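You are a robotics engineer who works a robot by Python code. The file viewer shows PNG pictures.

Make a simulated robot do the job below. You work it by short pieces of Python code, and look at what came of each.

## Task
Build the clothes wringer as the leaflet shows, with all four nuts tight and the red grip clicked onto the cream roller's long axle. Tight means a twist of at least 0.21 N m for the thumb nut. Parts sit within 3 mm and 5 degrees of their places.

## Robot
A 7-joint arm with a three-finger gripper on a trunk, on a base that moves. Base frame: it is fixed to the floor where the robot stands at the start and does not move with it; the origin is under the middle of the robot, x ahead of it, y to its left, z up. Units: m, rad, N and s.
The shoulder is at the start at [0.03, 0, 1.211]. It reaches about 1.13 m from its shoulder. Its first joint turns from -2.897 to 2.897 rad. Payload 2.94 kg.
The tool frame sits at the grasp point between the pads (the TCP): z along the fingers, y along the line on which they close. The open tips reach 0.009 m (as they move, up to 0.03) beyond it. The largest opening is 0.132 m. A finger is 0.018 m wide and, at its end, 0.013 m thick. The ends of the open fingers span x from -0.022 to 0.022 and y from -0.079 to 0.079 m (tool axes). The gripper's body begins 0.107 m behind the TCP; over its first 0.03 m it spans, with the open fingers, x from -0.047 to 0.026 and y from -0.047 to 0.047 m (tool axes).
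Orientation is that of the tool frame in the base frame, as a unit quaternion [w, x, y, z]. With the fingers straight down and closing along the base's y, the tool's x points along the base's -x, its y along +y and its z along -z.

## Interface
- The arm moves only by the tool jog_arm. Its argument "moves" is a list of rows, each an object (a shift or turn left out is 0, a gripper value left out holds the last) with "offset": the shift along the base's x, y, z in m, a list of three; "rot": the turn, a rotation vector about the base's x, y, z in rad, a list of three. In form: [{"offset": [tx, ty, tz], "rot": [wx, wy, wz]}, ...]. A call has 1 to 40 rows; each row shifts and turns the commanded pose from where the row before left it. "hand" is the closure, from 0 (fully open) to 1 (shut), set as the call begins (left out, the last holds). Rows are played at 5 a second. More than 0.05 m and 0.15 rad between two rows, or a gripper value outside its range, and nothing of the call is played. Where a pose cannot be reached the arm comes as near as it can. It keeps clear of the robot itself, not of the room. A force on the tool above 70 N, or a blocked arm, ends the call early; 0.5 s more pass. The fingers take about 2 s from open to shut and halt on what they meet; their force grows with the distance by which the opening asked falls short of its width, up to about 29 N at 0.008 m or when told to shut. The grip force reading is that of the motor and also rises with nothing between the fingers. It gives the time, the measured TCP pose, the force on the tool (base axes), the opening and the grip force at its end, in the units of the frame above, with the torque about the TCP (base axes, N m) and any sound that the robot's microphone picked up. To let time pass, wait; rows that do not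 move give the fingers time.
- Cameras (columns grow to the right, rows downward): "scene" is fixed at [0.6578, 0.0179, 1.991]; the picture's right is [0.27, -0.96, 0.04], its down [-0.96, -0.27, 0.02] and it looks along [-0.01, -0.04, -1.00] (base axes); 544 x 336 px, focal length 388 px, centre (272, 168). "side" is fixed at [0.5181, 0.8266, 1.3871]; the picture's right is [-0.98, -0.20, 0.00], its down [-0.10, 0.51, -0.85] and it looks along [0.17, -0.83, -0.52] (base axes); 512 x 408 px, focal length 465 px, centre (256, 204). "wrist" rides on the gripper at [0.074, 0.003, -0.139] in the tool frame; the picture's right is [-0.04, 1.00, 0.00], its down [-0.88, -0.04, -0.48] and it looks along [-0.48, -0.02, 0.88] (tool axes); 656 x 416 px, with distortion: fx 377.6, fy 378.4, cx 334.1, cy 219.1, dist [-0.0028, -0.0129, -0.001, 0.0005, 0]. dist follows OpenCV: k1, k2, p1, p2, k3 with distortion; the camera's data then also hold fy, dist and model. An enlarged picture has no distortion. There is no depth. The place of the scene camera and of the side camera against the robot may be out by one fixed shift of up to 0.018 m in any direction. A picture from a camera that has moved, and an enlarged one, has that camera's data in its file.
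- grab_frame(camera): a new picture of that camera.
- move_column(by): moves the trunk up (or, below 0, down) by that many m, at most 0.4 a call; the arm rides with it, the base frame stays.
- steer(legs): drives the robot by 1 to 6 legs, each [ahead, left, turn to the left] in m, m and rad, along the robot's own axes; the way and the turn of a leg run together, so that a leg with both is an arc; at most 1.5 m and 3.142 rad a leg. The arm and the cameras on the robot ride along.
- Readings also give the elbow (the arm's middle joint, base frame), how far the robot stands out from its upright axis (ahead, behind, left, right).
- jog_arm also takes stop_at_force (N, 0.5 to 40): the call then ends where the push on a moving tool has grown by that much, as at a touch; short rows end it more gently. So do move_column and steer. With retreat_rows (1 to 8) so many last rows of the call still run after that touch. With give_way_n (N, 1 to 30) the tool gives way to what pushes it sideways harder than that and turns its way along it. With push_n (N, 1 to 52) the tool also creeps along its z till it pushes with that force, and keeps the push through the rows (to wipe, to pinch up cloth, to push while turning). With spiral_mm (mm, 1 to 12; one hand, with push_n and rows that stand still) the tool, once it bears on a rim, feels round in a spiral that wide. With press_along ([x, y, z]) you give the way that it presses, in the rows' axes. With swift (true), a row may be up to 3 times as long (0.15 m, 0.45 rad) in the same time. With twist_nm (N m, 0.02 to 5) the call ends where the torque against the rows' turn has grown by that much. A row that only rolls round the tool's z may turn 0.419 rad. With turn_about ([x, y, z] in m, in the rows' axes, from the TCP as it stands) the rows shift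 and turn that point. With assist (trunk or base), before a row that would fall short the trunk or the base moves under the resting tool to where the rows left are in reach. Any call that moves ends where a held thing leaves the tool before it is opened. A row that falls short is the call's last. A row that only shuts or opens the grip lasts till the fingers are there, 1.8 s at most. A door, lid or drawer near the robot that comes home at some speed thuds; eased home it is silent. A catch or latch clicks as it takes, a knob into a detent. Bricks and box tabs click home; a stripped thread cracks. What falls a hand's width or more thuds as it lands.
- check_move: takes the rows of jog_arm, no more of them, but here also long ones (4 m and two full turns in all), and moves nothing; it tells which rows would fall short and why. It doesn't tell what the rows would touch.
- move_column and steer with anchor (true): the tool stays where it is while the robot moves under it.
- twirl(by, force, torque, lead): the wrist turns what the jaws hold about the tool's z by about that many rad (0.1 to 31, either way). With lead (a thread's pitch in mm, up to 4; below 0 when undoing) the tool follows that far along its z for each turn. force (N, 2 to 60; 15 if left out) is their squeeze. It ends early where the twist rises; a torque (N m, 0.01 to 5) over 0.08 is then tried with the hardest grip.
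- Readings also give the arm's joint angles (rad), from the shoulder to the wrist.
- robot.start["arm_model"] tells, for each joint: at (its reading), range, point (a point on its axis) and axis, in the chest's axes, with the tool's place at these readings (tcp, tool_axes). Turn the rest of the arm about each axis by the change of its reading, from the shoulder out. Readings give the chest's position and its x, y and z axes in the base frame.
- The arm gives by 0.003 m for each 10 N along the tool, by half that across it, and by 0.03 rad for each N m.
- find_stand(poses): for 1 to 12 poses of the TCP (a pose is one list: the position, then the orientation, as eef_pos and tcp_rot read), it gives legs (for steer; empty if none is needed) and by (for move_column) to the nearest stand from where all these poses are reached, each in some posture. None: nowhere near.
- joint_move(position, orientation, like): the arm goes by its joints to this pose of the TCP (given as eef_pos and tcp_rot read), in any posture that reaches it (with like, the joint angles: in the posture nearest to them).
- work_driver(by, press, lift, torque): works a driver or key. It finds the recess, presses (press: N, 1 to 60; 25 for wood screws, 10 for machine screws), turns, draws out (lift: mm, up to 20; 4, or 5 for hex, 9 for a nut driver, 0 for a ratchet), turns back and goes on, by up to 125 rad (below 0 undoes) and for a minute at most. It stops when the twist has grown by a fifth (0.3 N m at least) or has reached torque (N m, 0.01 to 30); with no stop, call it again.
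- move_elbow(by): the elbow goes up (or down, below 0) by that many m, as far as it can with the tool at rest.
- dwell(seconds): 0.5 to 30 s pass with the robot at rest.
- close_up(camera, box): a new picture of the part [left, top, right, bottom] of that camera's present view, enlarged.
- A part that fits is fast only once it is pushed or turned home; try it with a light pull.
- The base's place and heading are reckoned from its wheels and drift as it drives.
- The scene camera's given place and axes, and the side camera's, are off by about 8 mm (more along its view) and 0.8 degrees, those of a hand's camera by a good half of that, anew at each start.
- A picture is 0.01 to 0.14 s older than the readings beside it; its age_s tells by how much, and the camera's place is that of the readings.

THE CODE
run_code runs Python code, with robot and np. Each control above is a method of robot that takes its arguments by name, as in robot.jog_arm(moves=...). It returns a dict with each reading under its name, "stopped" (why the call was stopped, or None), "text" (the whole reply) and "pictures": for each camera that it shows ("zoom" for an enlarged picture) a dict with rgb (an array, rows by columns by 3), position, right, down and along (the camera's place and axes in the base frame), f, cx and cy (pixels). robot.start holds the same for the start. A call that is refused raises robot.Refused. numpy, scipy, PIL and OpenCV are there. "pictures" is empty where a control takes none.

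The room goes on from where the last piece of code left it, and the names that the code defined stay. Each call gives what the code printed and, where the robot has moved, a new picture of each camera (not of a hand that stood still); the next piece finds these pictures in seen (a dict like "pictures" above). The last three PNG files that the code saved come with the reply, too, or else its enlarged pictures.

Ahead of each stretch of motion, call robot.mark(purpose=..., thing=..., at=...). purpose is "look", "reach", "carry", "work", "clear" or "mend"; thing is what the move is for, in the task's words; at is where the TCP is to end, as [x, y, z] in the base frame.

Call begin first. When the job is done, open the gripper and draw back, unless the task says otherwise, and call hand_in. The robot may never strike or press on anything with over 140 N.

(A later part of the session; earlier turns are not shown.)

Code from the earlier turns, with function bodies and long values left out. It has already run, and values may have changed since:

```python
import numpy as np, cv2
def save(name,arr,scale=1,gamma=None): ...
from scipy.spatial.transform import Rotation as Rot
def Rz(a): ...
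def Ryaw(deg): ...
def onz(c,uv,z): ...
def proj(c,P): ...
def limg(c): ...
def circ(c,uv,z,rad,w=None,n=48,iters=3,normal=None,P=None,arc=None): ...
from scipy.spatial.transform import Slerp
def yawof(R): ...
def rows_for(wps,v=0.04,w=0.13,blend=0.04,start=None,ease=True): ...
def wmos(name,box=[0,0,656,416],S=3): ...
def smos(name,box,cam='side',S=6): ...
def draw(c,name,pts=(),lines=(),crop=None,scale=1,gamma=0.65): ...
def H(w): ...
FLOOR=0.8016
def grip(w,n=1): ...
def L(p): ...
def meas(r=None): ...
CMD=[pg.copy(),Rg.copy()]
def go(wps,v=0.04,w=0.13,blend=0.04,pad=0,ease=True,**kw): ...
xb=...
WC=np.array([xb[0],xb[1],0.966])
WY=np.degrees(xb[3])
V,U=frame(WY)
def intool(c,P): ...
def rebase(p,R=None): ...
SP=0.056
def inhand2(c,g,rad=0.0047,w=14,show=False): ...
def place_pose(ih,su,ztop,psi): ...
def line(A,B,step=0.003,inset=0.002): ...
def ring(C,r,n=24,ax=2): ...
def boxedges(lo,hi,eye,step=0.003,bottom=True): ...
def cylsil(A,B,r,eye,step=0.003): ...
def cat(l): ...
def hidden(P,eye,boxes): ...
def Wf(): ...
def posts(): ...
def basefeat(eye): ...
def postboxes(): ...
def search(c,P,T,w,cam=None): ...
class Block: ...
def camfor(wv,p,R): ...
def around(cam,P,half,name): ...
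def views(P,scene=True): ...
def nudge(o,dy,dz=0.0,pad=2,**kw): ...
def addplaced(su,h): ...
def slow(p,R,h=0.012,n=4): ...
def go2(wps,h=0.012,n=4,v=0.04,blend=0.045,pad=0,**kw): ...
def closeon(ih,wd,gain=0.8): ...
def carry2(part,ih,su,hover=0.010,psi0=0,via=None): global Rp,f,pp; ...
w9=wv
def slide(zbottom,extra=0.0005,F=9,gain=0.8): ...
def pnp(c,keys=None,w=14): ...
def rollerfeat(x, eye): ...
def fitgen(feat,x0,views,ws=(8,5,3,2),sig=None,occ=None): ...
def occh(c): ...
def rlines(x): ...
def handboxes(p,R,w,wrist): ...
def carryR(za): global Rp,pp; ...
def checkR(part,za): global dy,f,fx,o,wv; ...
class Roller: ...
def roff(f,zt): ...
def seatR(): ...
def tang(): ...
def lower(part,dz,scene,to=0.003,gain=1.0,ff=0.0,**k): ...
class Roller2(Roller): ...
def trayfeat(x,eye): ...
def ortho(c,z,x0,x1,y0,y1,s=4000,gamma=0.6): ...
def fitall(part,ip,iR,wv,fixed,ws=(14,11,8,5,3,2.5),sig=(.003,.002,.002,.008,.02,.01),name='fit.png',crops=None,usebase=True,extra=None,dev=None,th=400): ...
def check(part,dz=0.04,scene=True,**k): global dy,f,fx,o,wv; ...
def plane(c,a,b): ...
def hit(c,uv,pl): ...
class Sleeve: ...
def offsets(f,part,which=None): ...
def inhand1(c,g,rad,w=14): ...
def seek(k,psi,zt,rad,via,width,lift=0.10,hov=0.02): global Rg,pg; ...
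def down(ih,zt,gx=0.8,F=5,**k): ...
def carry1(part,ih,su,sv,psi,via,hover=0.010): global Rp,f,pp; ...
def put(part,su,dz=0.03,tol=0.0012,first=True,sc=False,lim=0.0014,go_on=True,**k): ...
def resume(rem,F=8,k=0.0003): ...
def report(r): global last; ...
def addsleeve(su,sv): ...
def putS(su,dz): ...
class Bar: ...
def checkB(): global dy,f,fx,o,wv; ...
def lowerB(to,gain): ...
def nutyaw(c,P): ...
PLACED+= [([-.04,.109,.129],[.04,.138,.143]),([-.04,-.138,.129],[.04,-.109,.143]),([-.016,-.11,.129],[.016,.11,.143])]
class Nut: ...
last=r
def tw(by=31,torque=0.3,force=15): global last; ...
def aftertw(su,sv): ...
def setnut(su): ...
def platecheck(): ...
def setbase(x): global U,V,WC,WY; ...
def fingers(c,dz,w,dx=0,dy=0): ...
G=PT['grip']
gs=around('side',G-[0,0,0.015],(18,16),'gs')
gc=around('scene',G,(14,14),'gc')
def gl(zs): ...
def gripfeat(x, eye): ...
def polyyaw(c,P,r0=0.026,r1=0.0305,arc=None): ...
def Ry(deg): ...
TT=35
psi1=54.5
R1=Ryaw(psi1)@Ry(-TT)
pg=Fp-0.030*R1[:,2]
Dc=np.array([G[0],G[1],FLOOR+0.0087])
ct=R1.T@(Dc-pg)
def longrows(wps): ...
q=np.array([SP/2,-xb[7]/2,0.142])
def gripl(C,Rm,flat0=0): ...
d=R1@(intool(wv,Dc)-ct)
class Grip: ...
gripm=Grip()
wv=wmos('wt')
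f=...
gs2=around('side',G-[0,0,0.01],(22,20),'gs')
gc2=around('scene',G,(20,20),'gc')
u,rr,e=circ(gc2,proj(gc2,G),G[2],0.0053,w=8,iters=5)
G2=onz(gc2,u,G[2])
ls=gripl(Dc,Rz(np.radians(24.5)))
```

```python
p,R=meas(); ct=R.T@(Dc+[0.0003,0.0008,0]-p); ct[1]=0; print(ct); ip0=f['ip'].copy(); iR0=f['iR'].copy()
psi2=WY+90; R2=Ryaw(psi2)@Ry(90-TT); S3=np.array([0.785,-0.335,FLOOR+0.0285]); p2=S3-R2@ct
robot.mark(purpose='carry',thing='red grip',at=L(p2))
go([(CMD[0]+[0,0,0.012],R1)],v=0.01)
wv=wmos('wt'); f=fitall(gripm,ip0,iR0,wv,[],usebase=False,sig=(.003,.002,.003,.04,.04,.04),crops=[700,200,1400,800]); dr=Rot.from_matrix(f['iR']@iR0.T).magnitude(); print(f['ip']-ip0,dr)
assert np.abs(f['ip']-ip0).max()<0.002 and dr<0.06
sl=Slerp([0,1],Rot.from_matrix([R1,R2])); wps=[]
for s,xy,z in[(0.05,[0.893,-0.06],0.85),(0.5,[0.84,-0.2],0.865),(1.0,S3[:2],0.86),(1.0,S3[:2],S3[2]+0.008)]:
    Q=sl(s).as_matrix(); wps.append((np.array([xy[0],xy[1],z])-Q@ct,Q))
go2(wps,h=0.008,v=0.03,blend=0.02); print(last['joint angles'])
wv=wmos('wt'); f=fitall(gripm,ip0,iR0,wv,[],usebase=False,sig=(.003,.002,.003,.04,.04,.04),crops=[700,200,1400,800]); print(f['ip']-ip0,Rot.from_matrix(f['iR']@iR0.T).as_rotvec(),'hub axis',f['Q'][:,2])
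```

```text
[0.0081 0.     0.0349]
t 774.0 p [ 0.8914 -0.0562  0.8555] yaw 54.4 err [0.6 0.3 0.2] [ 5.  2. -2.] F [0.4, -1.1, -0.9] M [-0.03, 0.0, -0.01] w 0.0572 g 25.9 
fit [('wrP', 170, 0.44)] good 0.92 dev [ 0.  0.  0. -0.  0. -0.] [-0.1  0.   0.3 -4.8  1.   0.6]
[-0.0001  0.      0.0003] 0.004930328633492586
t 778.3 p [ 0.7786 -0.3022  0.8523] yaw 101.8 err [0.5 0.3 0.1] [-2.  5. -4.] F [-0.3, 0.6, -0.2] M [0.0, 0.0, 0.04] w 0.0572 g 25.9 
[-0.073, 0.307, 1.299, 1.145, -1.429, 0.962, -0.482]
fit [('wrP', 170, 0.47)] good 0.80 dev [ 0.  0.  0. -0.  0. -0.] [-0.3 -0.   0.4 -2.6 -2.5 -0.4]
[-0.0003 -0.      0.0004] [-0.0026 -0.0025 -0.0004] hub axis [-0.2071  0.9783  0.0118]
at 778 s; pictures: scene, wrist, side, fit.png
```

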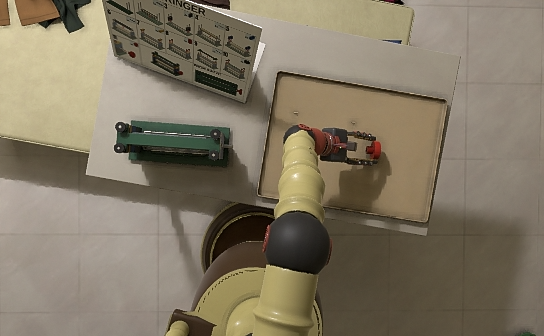

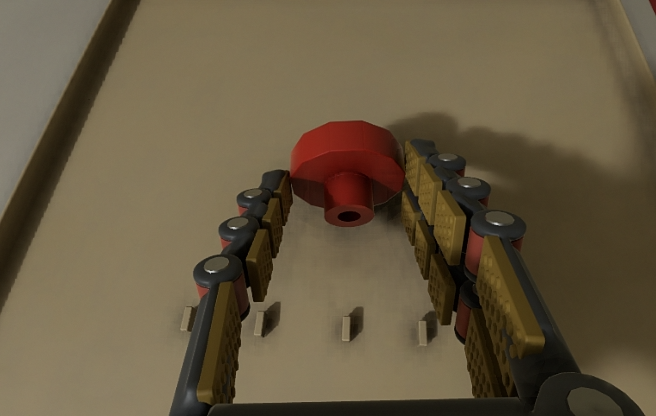

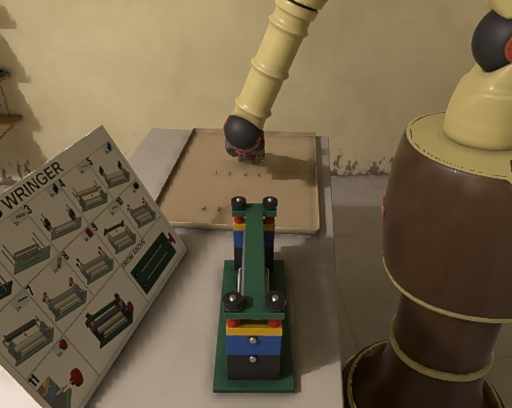

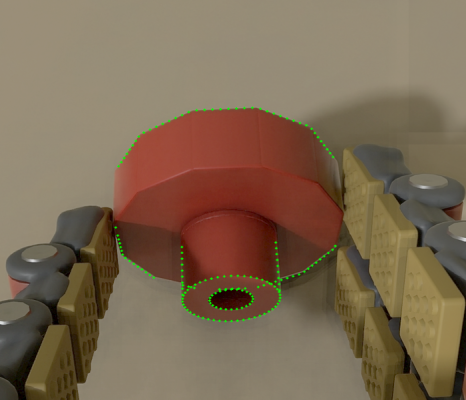

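```python
r=go([(CMD[0]+[0,0,-0.005],R2),(CMD[0]+[0,0,-0.011],R2)],v=0.0015,blend=0.0005,ease=False,stop_at_force=3,pad=1)
p,R=meas(); print('disc centre',p+R@ct-[0,0,FLOOR])
wv=wmos('wt'); f=fitall(gripm,ip0,iR0,wv,[],usebase=False,sig=(.003,.002,.003,.04,.04,.04),crops=[700,200,1400,800]); print(f['ip']-ip0,'hub axis',f['Q'][:,2])
assert r['stopped'] and abs(f['Q'][2,2])<0.05
grip(0.068)
wv=wmos('wt'); f=fitall(gripm,ip0,iR0,wv,[],usebase=False,sig=(.003,.003,.003,.04,.04,.04),crops=[700,200,1400,800]); print(f['ip']-ip0,'hub axis',f['Q'][:,2],f['Q'][:,0])
gc3=around('scene',S3,(16,16),'gc'); Qs=np.c_[-V,[0,0,1],U]; Qs=np.c_[V,np.cross(U,V),U]
draw(gc3,'a.png',lines=gripl(S3,Qs),scale=2)
```

```text
t 780.2 p [ 0.7789 -0.3026  0.8468] yaw 101.8 err [ 0.9 -0.2  5.5] [-2.  4. -4.] F [0.6, -0.2, 1.3] M [-0.05, -0.03, 0.01] w 0.0572 g 25.5 STOP stopped in row 7: the force on the tool changed by as much as was aske
disc centre [ 0.7857 -0.3352  0.031 ]
fit [('wrP', 169, 0.49)] good 0.83 dev [ 0.  0.  0. -0. -0. -0.] [-0.2  0.1  0.5 -8.9  1.1 -3.1]
[-0.0002  0.0001  0.0005] hub axis [-0.203   0.9791  0.0082]
t 781.0 p [ 0.7777 -0.3021  0.8467] yaw 101.7 err [-1.3  0.5 -0.1] [-4.  5. -5.] F [0.11, -0.04, 1.03] M [0.01, 0.0, 0.0] w 0.0681 g 0.1 
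fit [('wrP', 174, 0.61)] good 0.76 dev [ 0.  0.  0.  0.  0. -0.] [  0.7   2.    1.5 -41.8 -72.   48.8]
[0.0007 0.002  0.0015] hub axis [-0.1468  0.986   0.0795] [-0.9892 -0.1467 -0.0077]
at 781 s; pictures: scene, wrist, side, fit.png, a.png
```

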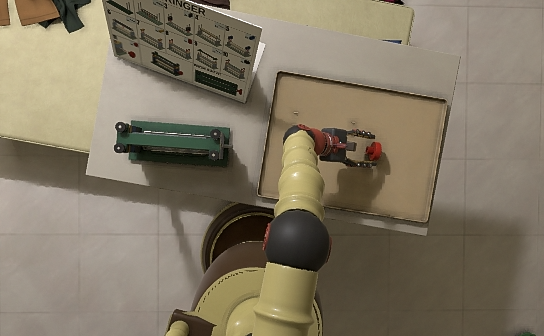

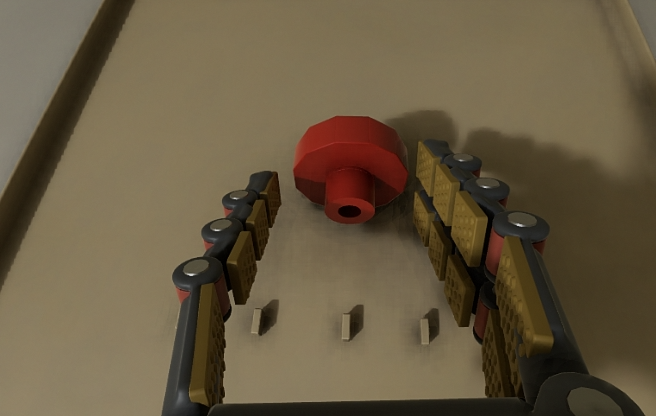

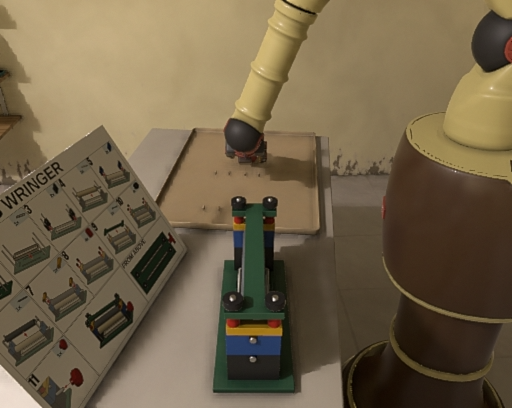

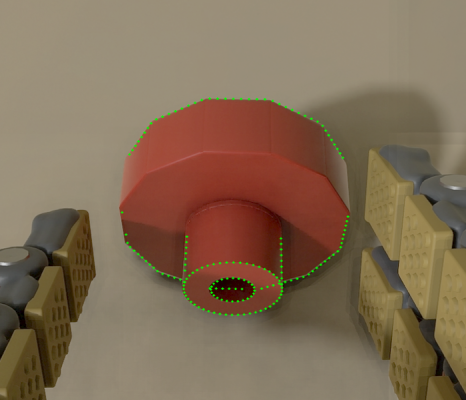

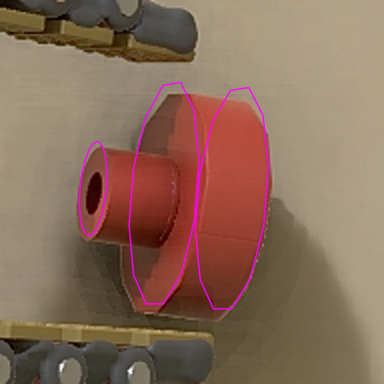

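```python
wv=wmos('wt'); gc3=around('scene',S3,(16,16),'gc')
f=fitall(gripm,f['ip'],f['iR'],wv,[gc3],usebase=False,sig=(.004,.004,.004,.08,.08,.08),crops=[700,200,1400,800])
print(f['q']-[0,0,FLOOR],'hub',f['Q'][:,2],'x',f['Q'][:,0])
```

```text
fit [('wrP', 178, 0.69), ('scP', 148, 0.4)] good 0.75 dev [-0.4  1.5 -1.1 -0.4 -0.1  0.1] [ 0.1 -0.1 -0.2 -6.1  7.2  2.9]
[ 0.7823 -0.3361  0.0251] hub [-0.1404  0.9875  0.0717] x [-0.9901 -0.1403 -0.0071]
at 781 s; pictures: fit.png
```

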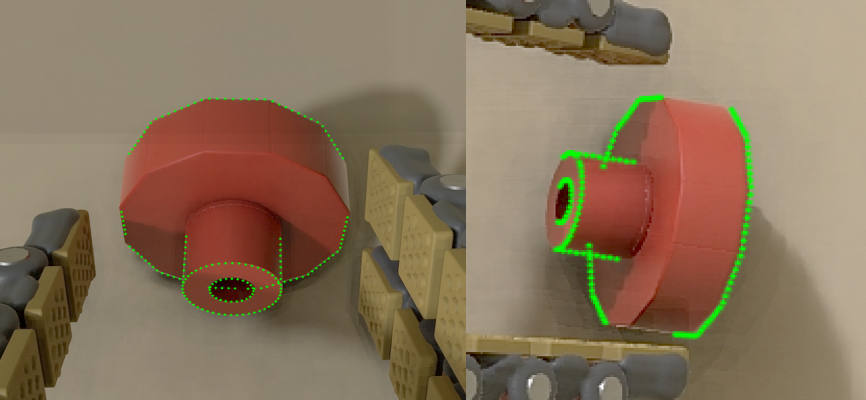

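```python
class Grip2:
    h=0; boxes=Grip.boxes
    def __init__(s,r1,r0,t): s.r1=r1;s.r0=r0;s.t=t
    def edges(s,eye,all_=True):
        a=np.pi/12+np.arange(13)*np.pi/6; l=[]
        for sg,r,z in((1,s.r1,.0087),(-1,s.r0,.0087-s.t)):
            Rc=r/np.cos(np.pi/12); Q=np.c_[Rc*np.cos(a),Rc*np.sin(a),np.full(13,z)]
            for i in range(12):
                m=(Q[i]+Q[i+1])/2; n=np.r_[m[:2]/np.linalg.norm(m[:2]),-(s.r1-s.r0)/s.t]; side=(eye-m)@n>0; face=(eye[2]-m[2])*sg>0
                if side or face:
                    P=Q[i]+np.outer(np.linspace(.1,.9,8),Q[i+1]-Q[i]); l.append((P,np.tile((Q[i+1]-Q[i])/np.linalg.norm(Q[i+1]-Q[i]),(8,1))))
        return l
    def feat(s,eye):
        P,T=cat(s.edges(eye)); k=~hidden(P,eye,[(np.zeros(3),np.eye(3),[-.012,-.012,.009],[.012,.012,.027])]); l=[(P[k],T[k])]; m=[]
        P,T=ring([0,0,.0267],.0119,48); k=(P[:,:2]@eye[:2]>0.3*.0119*np.linalg.norm(eye[:2]))|(eye[2]>.03); m.append((P[k],T[k]))
        if eye[2]>.03: m.append(ring([0,0,.0267],.0053,24))
        m+=cylsil([0,0,.009],[0,0,.0267],.0119,eye,.0015); P,T=cat(m)
        if eye[2]<.0087:
            t=(.0087-eye[2])/(P[:,2]-eye[2]); X=eye+t[:,None]*(P-eye); k=np.linalg.norm(X[:,:2],axis=1)>.030; P,T=P[k],T[k]
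        return cat(l+[(P,T)]) if len(P) else cat(l)
def gf(x,eye):
    Rm=Rz(x[3]); C=np.array(x[:3]); P,T=cat(Grip2(*x[4:7]).edges(Rm.T@(eye-C))); return [(C+P@Rm.T,T@Rm.T),ring(C+[0,0,.0267],.0119,36)]
xg=fitgen(gf,[*Dc,np.radians(24.5),.0279,.0268,.0174],[gs,gc,w9],ws=(3,2,2),sig=[.001,.001,.001,.03,.002,.002,.0003]); print(xg)
gripm=Grip2(*xg[4:7])
f=fitall(gripm,f['ip'],f['iR'],wv,[gc3],usebase=False,sig=(.004,.004,.004,.08,.08,.08),crops=[700,200,1400,800])
print(f['q']-[0,0,FLOOR],'hub',f['Q'][:,2],'x',f['Q'][:,0])
```

```text
[('gs', 160, 0.25), ('gc', 169, 0.26), ('w9', 172, 0.25)]
[ 0.8986 -0.0463  0.811   0.4304  0.0279  0.0278  0.0163]
fit [('wrP', 210, 0.27), ('scP', 188, 0.26)] good 0.96 dev [-0.4  1.  -0.4 -0.2 -0.  -0.4] [ 1.3 -0.1 -2.4 10.  -2.1  5.9]
[ 0.782  -0.3354  0.0282] hub [-0.1454  0.9865  0.0748] x [-0.9894 -0.1445 -0.0175]
at 781 s; pictures: fit.png
```

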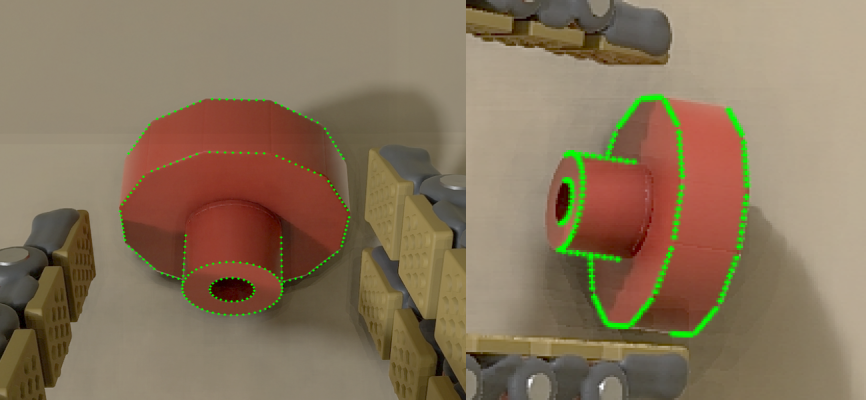

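```python
hubv=f['Q'][:,2]; xt=-hubv; yt=np.cross([0,0,-1.],xt); yt/=np.linalg.norm(yt); R3=np.c_[xt,yt,np.cross(xt,yt)]
Cg=f['q']+(meas()[0]-f['p'])*0.5; c0=CMD[1].T@(Cg-CMD[0]); c1=np.array([0.001,0,0.020]); print(c0,yawof(R3),R3[:,2])
sl=Slerp([0,1],Rot.from_matrix([CMD[1],R3])); wps=[]
for s in np.linspace(0.125,1,8):
    Q=sl(s).as_matrix(); c=c0*(1-s)+c1*s; c[1]=c0[1]*max(0,1-4*s); wps.append((Cg-Q@c,Q))
robot.mark(purpose='reach',thing='red grip',at=L(wps[-1][0]))
go(wps,v=0.02,w=0.09,blend=0.001,pad=2)
wv=wmos('wt'); hp,hR=meas(); KG=dict(crops=[700,250,1400,850])
f=fitall(gripm,hR.T@(Cg-hp),hR.T@f['Q'],wv,[],usebase=False,sig=(.004,.004,.002,.03,.03,.03),**KG); print(f['ip'],'hub in tool',f['iR'][:,2],f['iR'][:,0])
```

```text
[0.006  0.0037 0.0364] 98.38338322056734 [-0.0109  0.074  -0.9972]
t 784.9 p [ 0.7829 -0.3357  0.8498] yaw 98.5 err [ 0.5  0.7 -1. ] [2. 2. 3.] F [-0.01, 0.18, -0.16] M [0.0, 0.0, -0.02] w 0.0681 g 0.0 
fit [('wrP', 142, 0.4)] good 0.81 dev [ 0.  0.  0. -0. -0.  0.] [ -0.1  -0.7   1.1 -14.6  25.3  -1.5]
[ 0.0014 -0.0001  0.0201] hub in tool [-0.9996 -0.0009  0.0279] [-0.0007  1.      0.0048]
at 785 s; pictures: scene, wrist, side, fit.png
```

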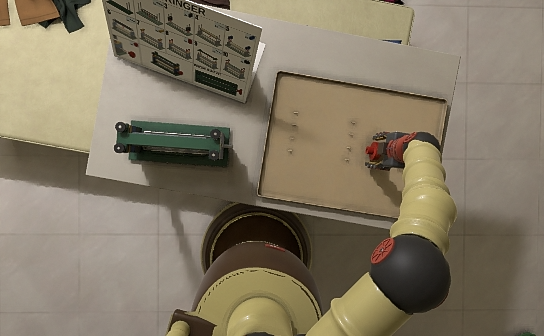

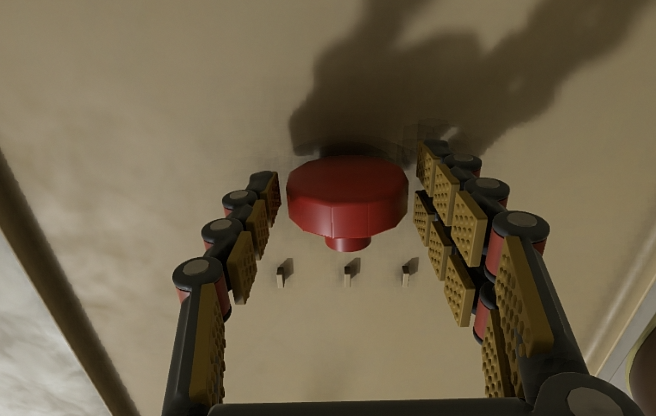

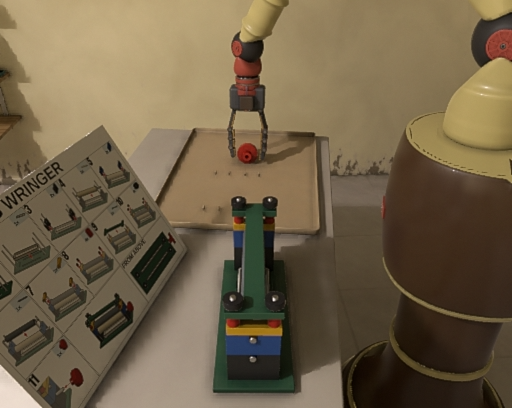

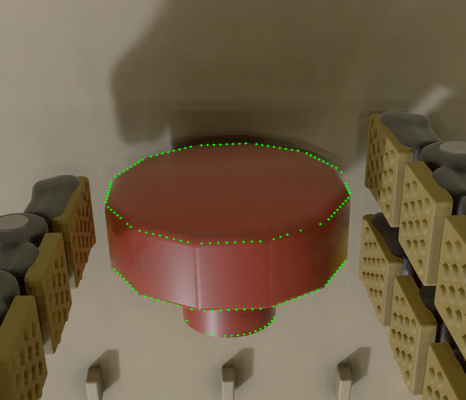

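```python
report(robot.jog_arm(moves=[dict(offset=[0,0,0])],hand=1.0))
wv=wmos('wt'); fx=[around('side',Cg,(22,20),'sd'),around('scene',Cg,(16,16),'sc')]
f=fitall(gripm,f['ip'],f['iR'],wv,fx,usebase=False,sig=(.003,.003,.003,.04,.04,.04),**KG); print(f['ip'],'hub in tool',f['iR'][:,2],f['iR'][:,0],f['q']-[0,0,FLOOR])
fG=dict(f); hole=f['ip']+f['iR'][:,2]*0.0267; print('hole in tool',hole)
# the long axle
ca=around('scene',WC-0.14*U-[0,0,0.11],(20,16),'ca'); sa=around('side',WC+0.14*U-[0,0,0.11],(36,30),'sa')
def axf(x,eye):
    p,R=Wf(); e=R.T@(eye-p); l=[]
    if eye[2]>1.8:
        l=cylsil([x[0],-0.147,x[2]],[x[0],x[1]+.002,x[2]],.005,e,.001)+[line([x[0]-.003,x[1],x[2]],[x[0]+.003,x[1],x[2]],.0005,0)]
    else: l=[ring([x[3],x[1]+0.1655+0.1393,x[2]],.004,32,ax=1)]
    P,T=cat(l); return [(p+P@R.T,T@R.T)]
xa=fitgen(axf,[0.0005,-0.1655,0.0505,0.0005],[ca,sa],ws=(4,3,2),sig=[.002,.002,.002,.002]); print('axle v,u end,z,v left',xa)
p,R=Wf(); ls=[list(p+ring([xa[0],xa[1],xa[2]],.005,ax=1)[0]@R.T),list(p+ring([xa[3],xa[1]+.3048,xa[2]],.004,ax=1)[0]@R.T)]
save('a.png',np.hstack([draw(ca,None,lines=ls,scale=360/192),draw(sa,None,lines=ls)]))
```

```text
t 786.1 p [ 0.783  -0.3357  0.8501] yaw 98.5 err [ 0.6  0.7 -0.7] [-3.  2.  2.] F [-0.01, -0.01, 0.52] M [-0.02, -0.04, 0.02] w 0.0574 g 28.4 
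fit [('wrP', 143, 0.73), ('siP', 206, 0.25), ('scP', 115, 0.23)] good 0.85 dev [-0.5  0.4 -0.1  1.   0.2 -0.1] [  0.5   0.3  -0.3   6.  -10.5   2.8]
[0.0019 0.0002 0.0198] hub in tool [-0.9998 -0.0038  0.0174] [-0.0037  0.9999  0.0107] [ 0.7823 -0.3358  0.0277]
hole in tool [-0.0248  0.      0.0203]
[('ca', 36, 0.13), ('sa', 32, 0.11)]
axle v,u end,z,v left [ 0.0013 -0.1656  0.0506  0.0015]
at 786 s; pictures: scene, wrist, side, fit.png, a.png
```

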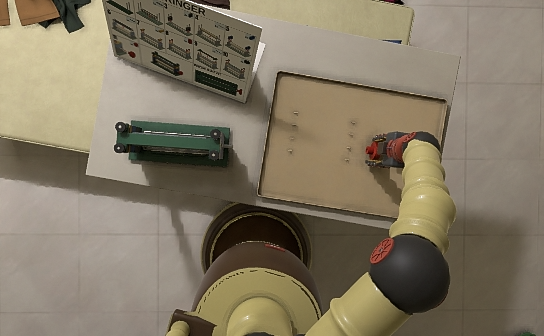

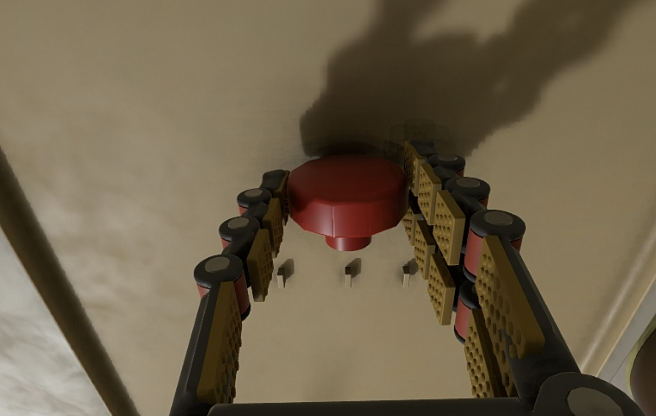

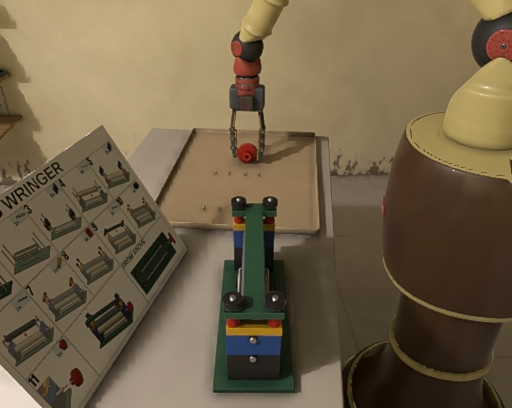

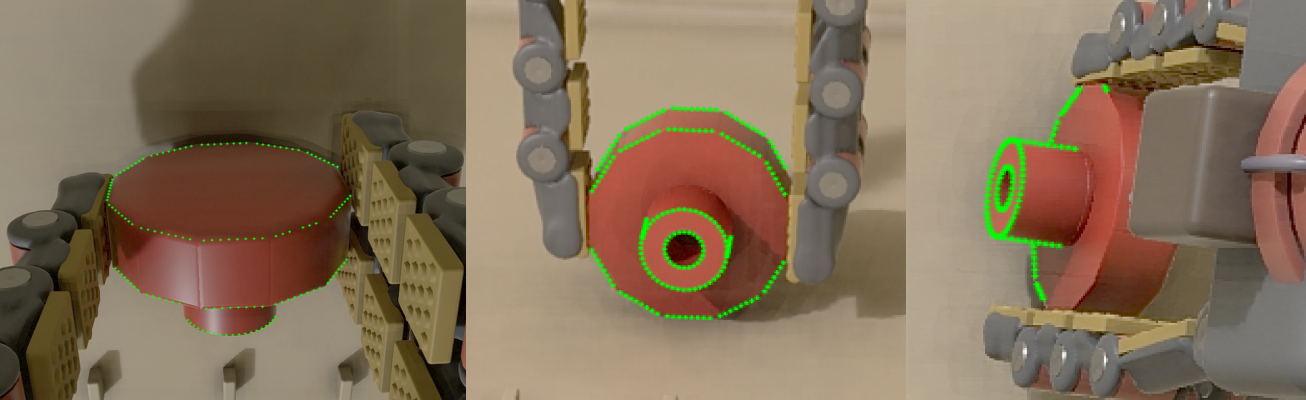

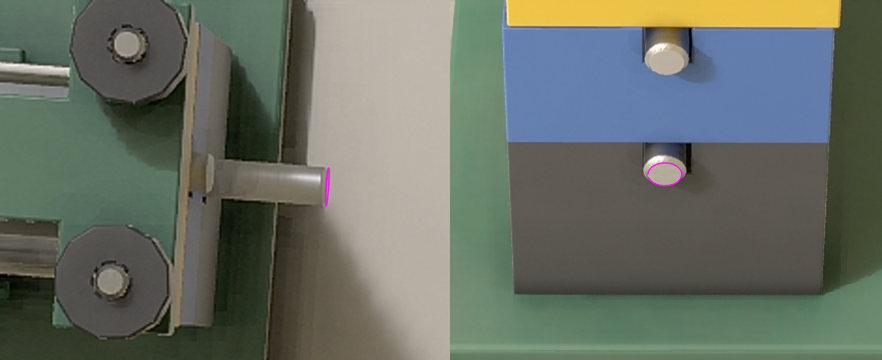

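```python
ipG,iRG=fG['ip'].copy(),fG['iR'].copy()
Rp=Ryaw(WY+90); hw=Rp@iRG[:,2]; Rp=Rot.from_rotvec(np.cross(hw,U)*0.8).as_matrix()@Rp
p,R=Wf(); AX=p+R@np.array([xa[0],xa[1],xa[2]]); pp=AX-0.008*U-Rp@hole+[0,0.0005,0.0008]; print(AX,pp)
robot.mark(purpose='carry',thing='red grip',at=L(pp+0.008*U))
p0=CMD[0].copy()
rows=rows_for([(p0+[0,0,0.045],CMD[1]),(pp-0.08*U+[0,0,0.015],Rp),(pp-0.035*U,Rp),(pp-0.012*U,Rp)],0.035,0.13,0.03,start=tuple(CMD))+[dict(offset=L(U*a)) for a in(.004,.003,.0025,.0017,.0008)]
r=robot.jog_arm(moves=rows); CMD[0]=pp.copy(); CMD[1]=Rp; report(r)
def axlefeat(eye):
    p,R=Wf(); e=R.T@(eye-p); l=cylsil([xa[0],-0.138,xa[2]],[xa[0],xa[1]+.002,xa[2]],.005,e,.001)
    P,T=ring([xa[0],xa[1],xa[2]],.004,40,ax=1); k=(P[:,2]-xa[2])<-.001; l.append((P[k],T[k]))
    return [(p+P@R.T,T@R.T) for P,T in l]
def checkG(**k):
    global f,wv,og
    wv=wmos('wt'); f=fitall(gripm,ipG,iRG,wv,[],sig=k.pop('sig',(.0004,.0004,.0003,.01,.01,.01)),extra=axlefeat,dev=np.array([0,-0.0005,-0.0007,0,0,0]),crops=[650,350,1450,1100],th=560,**k)
    p,R=Wf(); og=(f['q']+f['Q'][:,2]*0.0267-AX)@R; print('hole - axle end (v,u,z) mm',(og*1000).round(1),'axis',(f['Q'][:,2]@R).round(3))
checkG()
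```

```text
[0.675  0.0801 0.8587] [0.682  0.0483 0.8794]
t 790.8 p [0.681  0.0492 0.8802] yaw 102.1 err [-1.   0.9  0.8] [ 2.  5. -1.] F [0.2, -0.1, -0.2] M [0.04, 0.0, 0.0] w 0.0574 g 28.4 
fit [('wrP', 135, 0.56), ('wrB', 42, 0.23)] good 0.89 dev [-0.8 -0.7 -1.  -0.   0.   0.3] [ 0.  -0.2 -0.1  2.2  3.7 -0.5]
hole - axle end (v,u,z) mm [-1.5 -6.9  0.7] axis [ 0.001  1.    -0.004]
at 791 s; pictures: scene, wrist, side, fit.png
```

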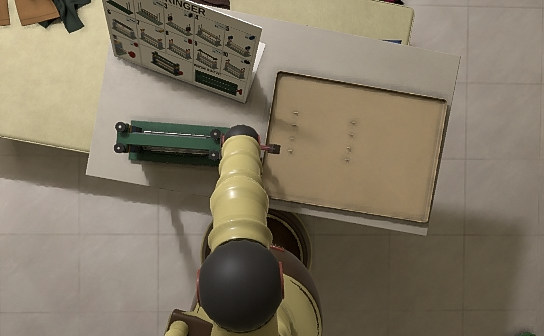

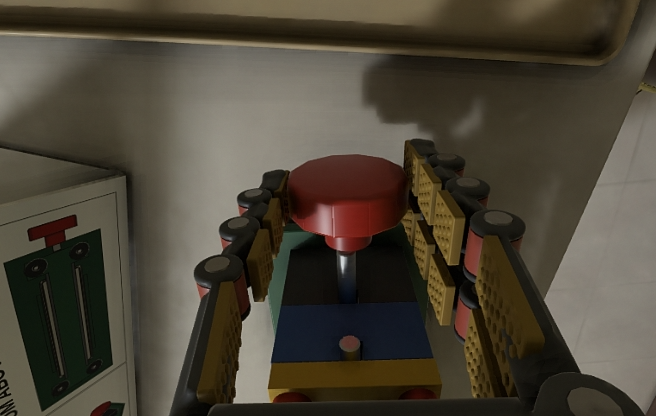

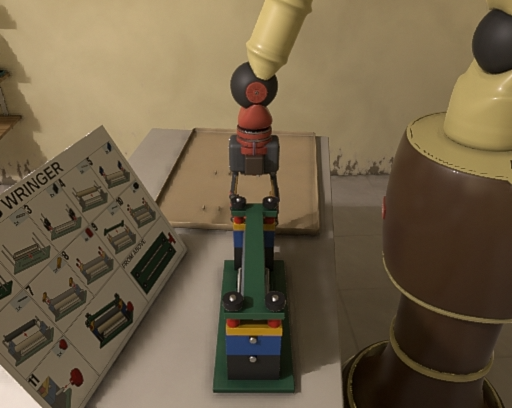

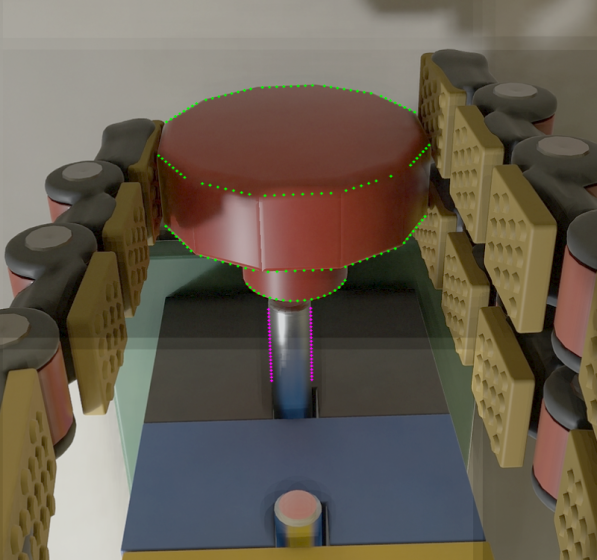

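```python
class Face:
    boxes=[]
    def feat(s,eye):
        a=0.038
        return cat([line([-a,0,0],[-.008,0,0],.001),line([.008,0,0],[a,0,0],.001),line([-a,0,0],[-a,0,.038],.001),line([a,0,0],[a,0,.038],.001),line([-a,0,.038],[-.008,0,.038],.001),line([.008,0,.038],[a,0,.038],.001)])
def faceoff():
    global PLACED
    keep=PLACED; PLACED=[]; pb=postboxes
    try:
        globals()['postboxes']=lambda:[]
        p,R=Wf(); hp,hR=meas(); Fc=p+R@np.array([0.0007,-0.135,xa[2]+0.006])
        g=fitall(Face(),hR.T@(Fc-hp-[0,0.0007,0.0007]),hR.T@R,wv,[],usebase=False,sig=(.003,.003,.003,.003,.003,.003),crops=[650,650,1450,1150],name='face.png',th=330)
    finally: PLACED=keep; globals()['postboxes']=pb
    h=g['iR'].T@(f['ip']+f['iR'][:,2]*0.0267-g['ip']); print('hole from the axle line by the face: u to face %.1f, z %.1f'%(h[1]*1000,(h[2]+0.006)*1000)); return h
h=faceoff()
```

```text
fit [] good 1.00 dev [0. 0. 0. 0. 0. 0.] [0. 0. 0. 0. 0. 0.]
hole from the axle line by the face: u to face -36.3, z 2.4
at 791 s; pictures: face.png
```

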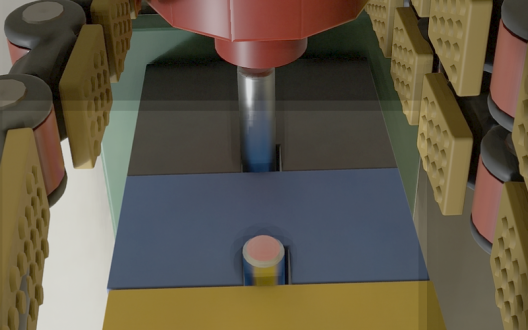

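```python
p,R=Wf(); hp,hR=meas(); Fc=p+R@np.array([0.0007,-0.135,xa[2]+0.006]); cw=camfor(wv,f['p'],f['R']); cw['rgb']=wv['rgb']; cw['_l']=limg(wv); cw['name']='w'
def ff(x,eye):
    P,T=Face().feat(None); return [(Fc+(P+x)@R.T,T@R.T)]
P,T=ff(np.zeros(3),None)[0]; print([hidden(P,cw['position'],[b]).sum() for b in handboxes(f['p'],f['R'],0.0574,True)],len(P))
xf=fitgen(ff,[0,0,0.],[cw],ws=(12,8,5,3,2),sig=[.005]*3); print('face offset',xf*1000)
print('hole - axle z by the face: %.1f'%((og[2]-xf[2])*1000))
draw(cw,'a.png',pts=ff(xf,None)[0][0][::3],crop=[650,650,1450,1150],scale=0.8)
```

```text
[np.int64(0), np.int64(0), np.int64(42), np.int64(48), np.int64(0)] 172
[('w', 172, 0.56)]
face offset [-0.1827  2.332   0.3675]
hole - axle z by the face: 0.3
at 791 s; pictures: a.png
```

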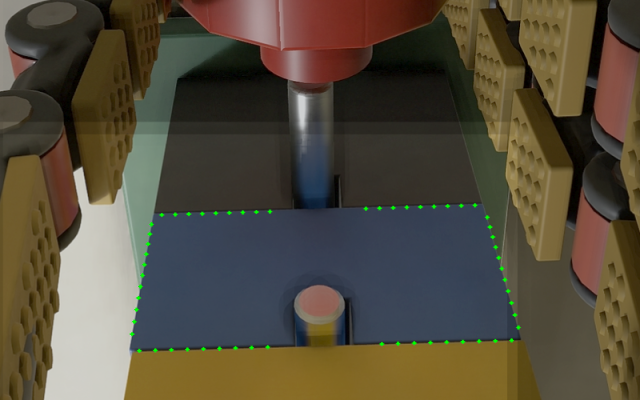

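```python
def checkG2():
    global xf,cw
    checkG(); cw=camfor(wv,f['p'],f['R']); cw['rgb']=wv['rgb']; cw['_l']=limg(wv); cw['name']='w'
    xf=fitgen(ff,[0,0.001,0.],[cw],ws=(12,8,5,3,2),sig=[.005]*3); e=np.array([og[0],og[1]-xf[1]+0.0005,og[2]-xf[2]]); print('by the face',(e*1000).round(1)); return e
robot.mark(purpose='work',thing='red grip',at=L(pp+0.025*U))
go([(CMD[0]+0.0011*V+0.005*U+[0,0,-0.0002],Rp)],v=0.0025,pad=1); e=checkG2()
if np.hypot(e[0],e[2])>0.0008:
    go([(CMD[0]-0.6*(e[0]*V+[0,0,e[2]])+(-e[1]-0.0015)*U,Rp)],v=0.002,ease=False,pad=1); e=checkG2()
if np.hypot(e[0],e[2])<0.0012:
    c=CMD[0]-0.3*(e[0]*V+[0,0,e[2]])
    r=go([(c+0.001*U,Rp),(c+(0.022-e[1])*U,Rp)],v=0.0015,blend=0.0005,ease=False,stop_at_force=5); e=checkG2()
```

```text
t 792.0 p [0.6811 0.0525 0.8793] yaw 102.1 err [-0.9 -1.   0.1] [ 1.  6. -2.] F [0.7, 0.5, -1.0] M [-0.01, 0.01, 0.03] w 0.0574 g 28.7 
fit [('wrP', 136, 0.58), ('wrB', 36, 0.0)] good 0.89 dev [-0.3 -0.6 -0.6  0.   0.   0.1] [-0.  -0.2 -0.1  3.7  3.8 -0.8]
hole - axle end (v,u,z) mm [-0.2 -3.7  0.2] axis [ 0.001  1.    -0.005]
[('w', 167, 0.49)]
by the face [-0.2 -5.1  0. ]
t 795.8 p [0.677  0.0732 0.8799] yaw 102.3 err [ 0.6 -6.8  0.7] [-3.  8.  3.] F [-1.1, 1.1, -2.0] M [0.02, 0.0, -0.04] w 0.0574 g 28.4 STOP stopped in row 16: the force on the tool changed by as much as was ask
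    ['heard: snap']
fit [('wrP', 135, 0.49)] good 0.89 dev [ 0.  -0.5 -0.7 -0.   0.   0. ] [ 0.  -0.1 -0.2  2.9  8.  -0.6]
hole - axle end (v,u,z) mm [ 0.2 17.3  0.6] axis [-0.003  1.    -0.013]
[('w', 168, 0.25)]
by the face [ 0.2 17.7 -1.7]
at 796 s; pictures: scene, wrist, side, fit.png
```

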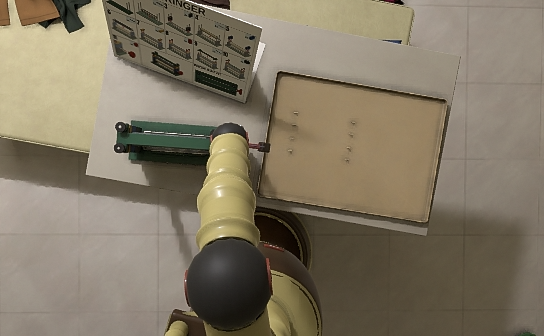

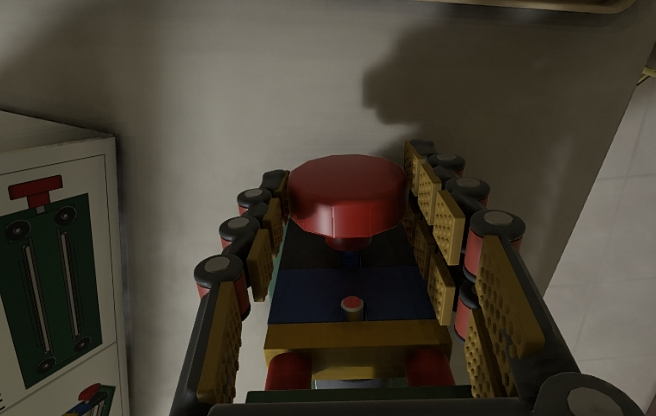

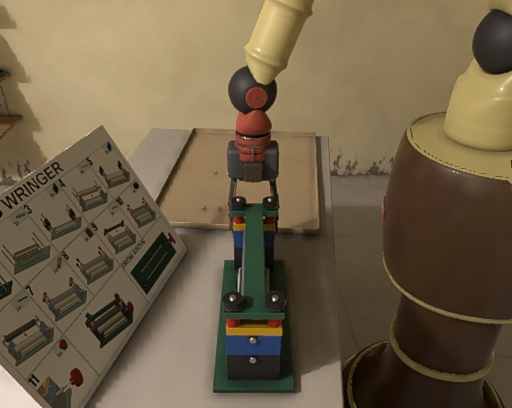

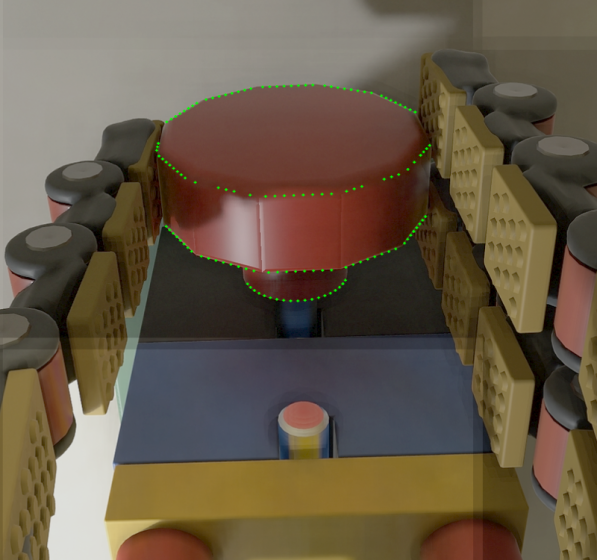

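```python
def rolleru():
    sa=around('side',WC+0.14*U-[0,0,0.11],(36,30),'sa')
    def af(x,eye):
        p,R=Wf(); P,T=ring([x[0],x[1]+0.1393,xa[2]],.004,32,ax=1); return [(p+P@R.T,T@R.T)]
    bs=[fitgen(af,[xa[3],u0],[sa],ws=(4,3,2),sig=[.002,.004]) for u0 in(-.002,0,.002)]; print('roller u mm',[round(b[1]*1000,1) for b in bs]); return sa,af,bs
sa1,af,bs=rolleru(); u1=meas()[0]@U
r=go([(CMD[0]-0.007*U,Rp)],v=0.001,ease=False,stop_at_force=4); print('hand moved',(meas()[0]@U-u1)*1000)
sa2,af,bs2=rolleru()
p,R=Wf(); ls=[list(p+ring([xa[3],xa[1]+.3048,xa[2]],.004,ax=1)[0]@R.T)]
save('a.png',np.hstack([draw(s,None,lines=ls,crop=[130,90,300,230],scale=2.5) for s in(sa,sa1,sa2)]))
```

```text
[('sa', 30, 0.6)]
[('sa', 25, 0.37)]
[('sa', 32, 0.2)]
roller u mm [np.float64(-0.5), np.float64(-0.4), np.float64(1.7)]
t 796.7 p [0.6771 0.0731 0.8799] yaw 102.3 err [-1.4  6.8 -0. ] [-3.  7.  3.] F [-1.4, 3.0, -1.1] M [0.0, 0.06, 0.03] w 0.0574 g 28.3 STOP stopped in row 2: the force on the tool changed by as much as was aske
hand moved -0.075854279947149
[('sa', 30, 0.37)]
[('sa', 29, 0.56)]
[('sa', 32, 0.06)]
roller u mm [np.float64(-0.6), np.float64(-0.5), np.float64(1.7)]
at 797 s; pictures: scene, wrist, side, a.png
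```

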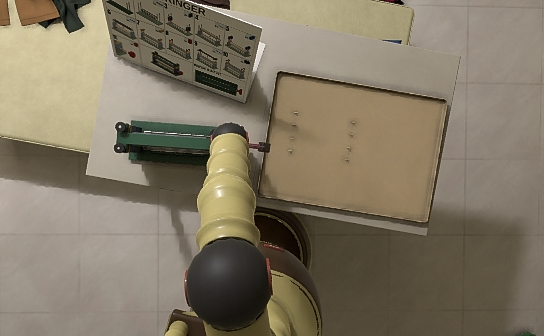

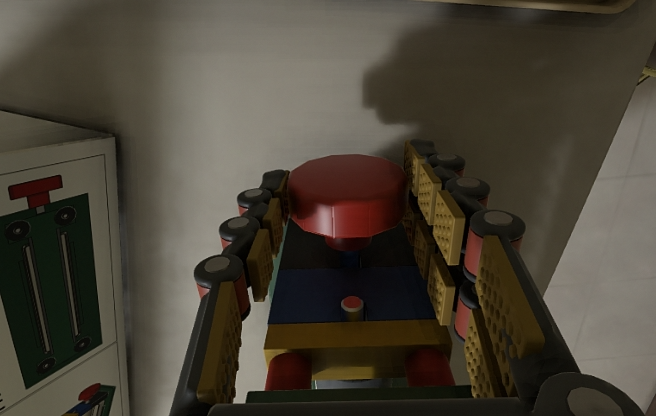

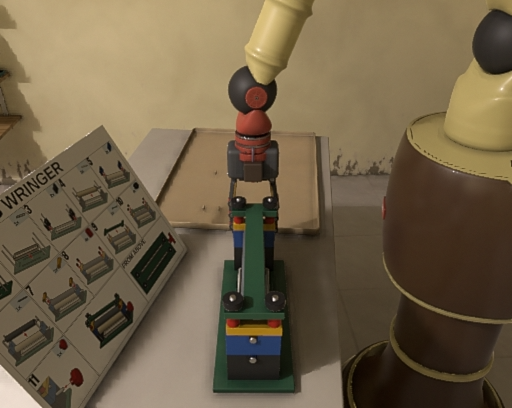

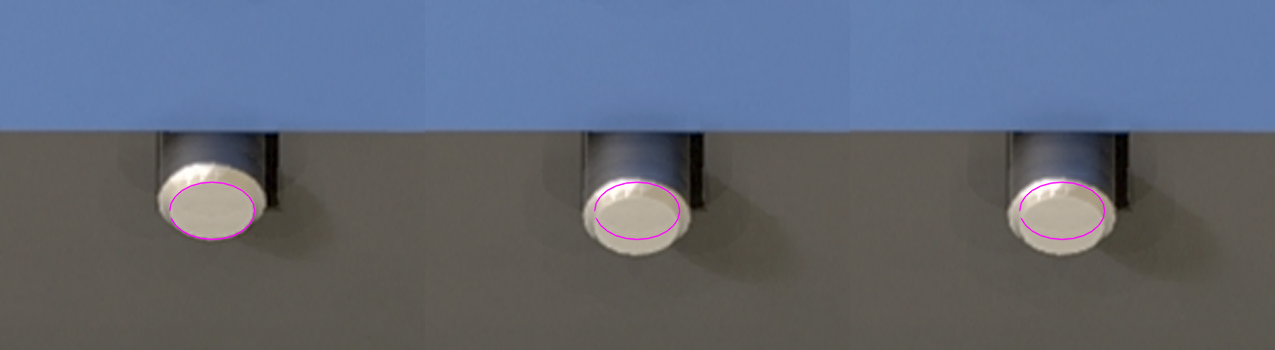

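```python
r=go([(CMD[0]-0.0025*U,Rp)],v=0.0007,ease=False,stop_at_force=8,pad=2); print('hand moved',(meas()[0]@U-u1)*1000)
sa3,af,bs3=rolleru()
save('a.png',np.hstack([draw(s,None,lines=ls,crop=[130,90,300,230],scale=2.5) for s in(sa,sa2,sa3)]))
```

```text
t 798.0 p [0.6777 0.0721 0.8793] yaw 102.4 err [ 0.1  1.4 -0.6] [-1.  8.  3.] F [-3.48, 5.23, 1.89] M [0.08, 0.05, 0.09] w 0.0574 g 28.5 
hand moved -1.2022749019568875
[('sa', 21, 0.27)]
[('sa', 32, 0.12)]
[('sa', 32, 0.15)]
roller u mm [np.float64(-1.4), np.float64(0.8), np.float64(0.8)]
at 798 s; pictures: scene, wrist, side, a.png
```

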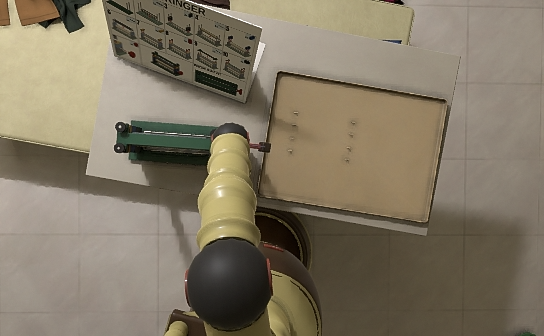

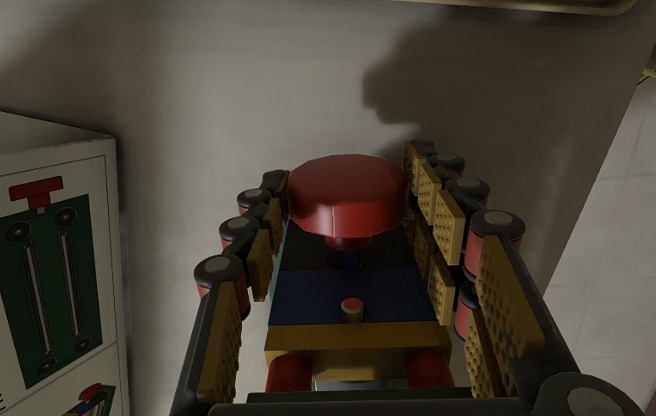

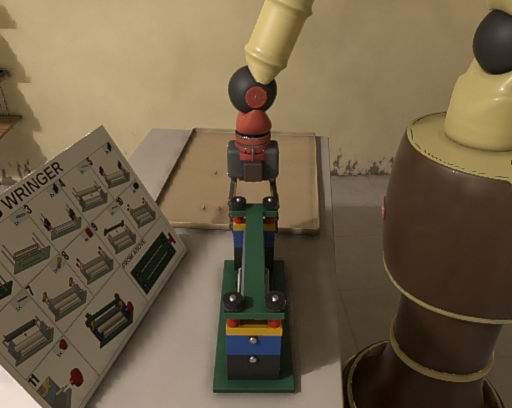

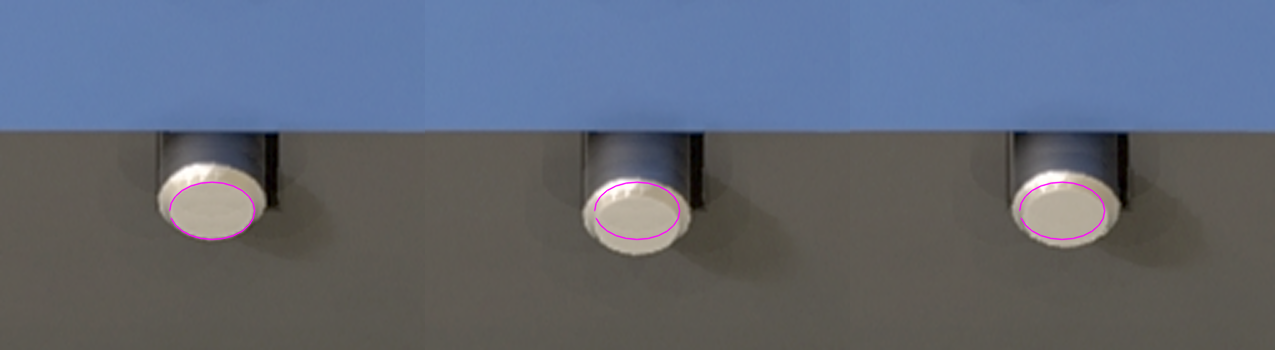

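```python
pe=CMD[0]-0.13*U+[-0.03,0,0.17]
robot.mark(purpose='clear',thing='red grip',at=L(pe))
grip(0.085)
go([(CMD[0]-0.012*U+[0,0,0.06],Rp),(pe,Ryaw(WY+90))],blend=0.03,hand=0.0)
x,cb,sb=platecheck(); print('plate from start',(x[:2]-[0.6393,0.2425])*1000,np.degrees(x[2])-12.158)
cb=smos('cb',[105,110,255,180],'scene'); sb=smos('sb',[205,185,305,400]); wv=wmos('wt',[200,100,520,416])
draw(cb,'a.png',scale=1.3); draw(sb,'b.png',scale=0.7); draw(wv,'c.png',scale=0.8)
```

```text
t 799.8 p [0.6781 0.072  0.8803] yaw 102.4 err [0.4 1.3 0.4] [-3. 11.  4.] F [-0.73, 0.84, -0.37] M [0.0, -0.01, -0.03] w 0.0855 g 0.1 
t 802.3 p [ 0.6754 -0.0568  1.0477] yaw 102.0 err [ 0.7 -0.3 -2.2] [1. 2. 0.] F [0.0, -0.1, -1.2] M [0.0, 0.02, 0.02] w 0.1316 g 0.0 
[('cb', 176, 0.48), ('sb', 177, 0.26)]
plate moved [-0.1  0.  -0.4]
plate from start [-0.1425 -0.6555] -0.16836502051535085
at 802 s; pictures: scene, wrist, side, a.png, b.png, c.png
```

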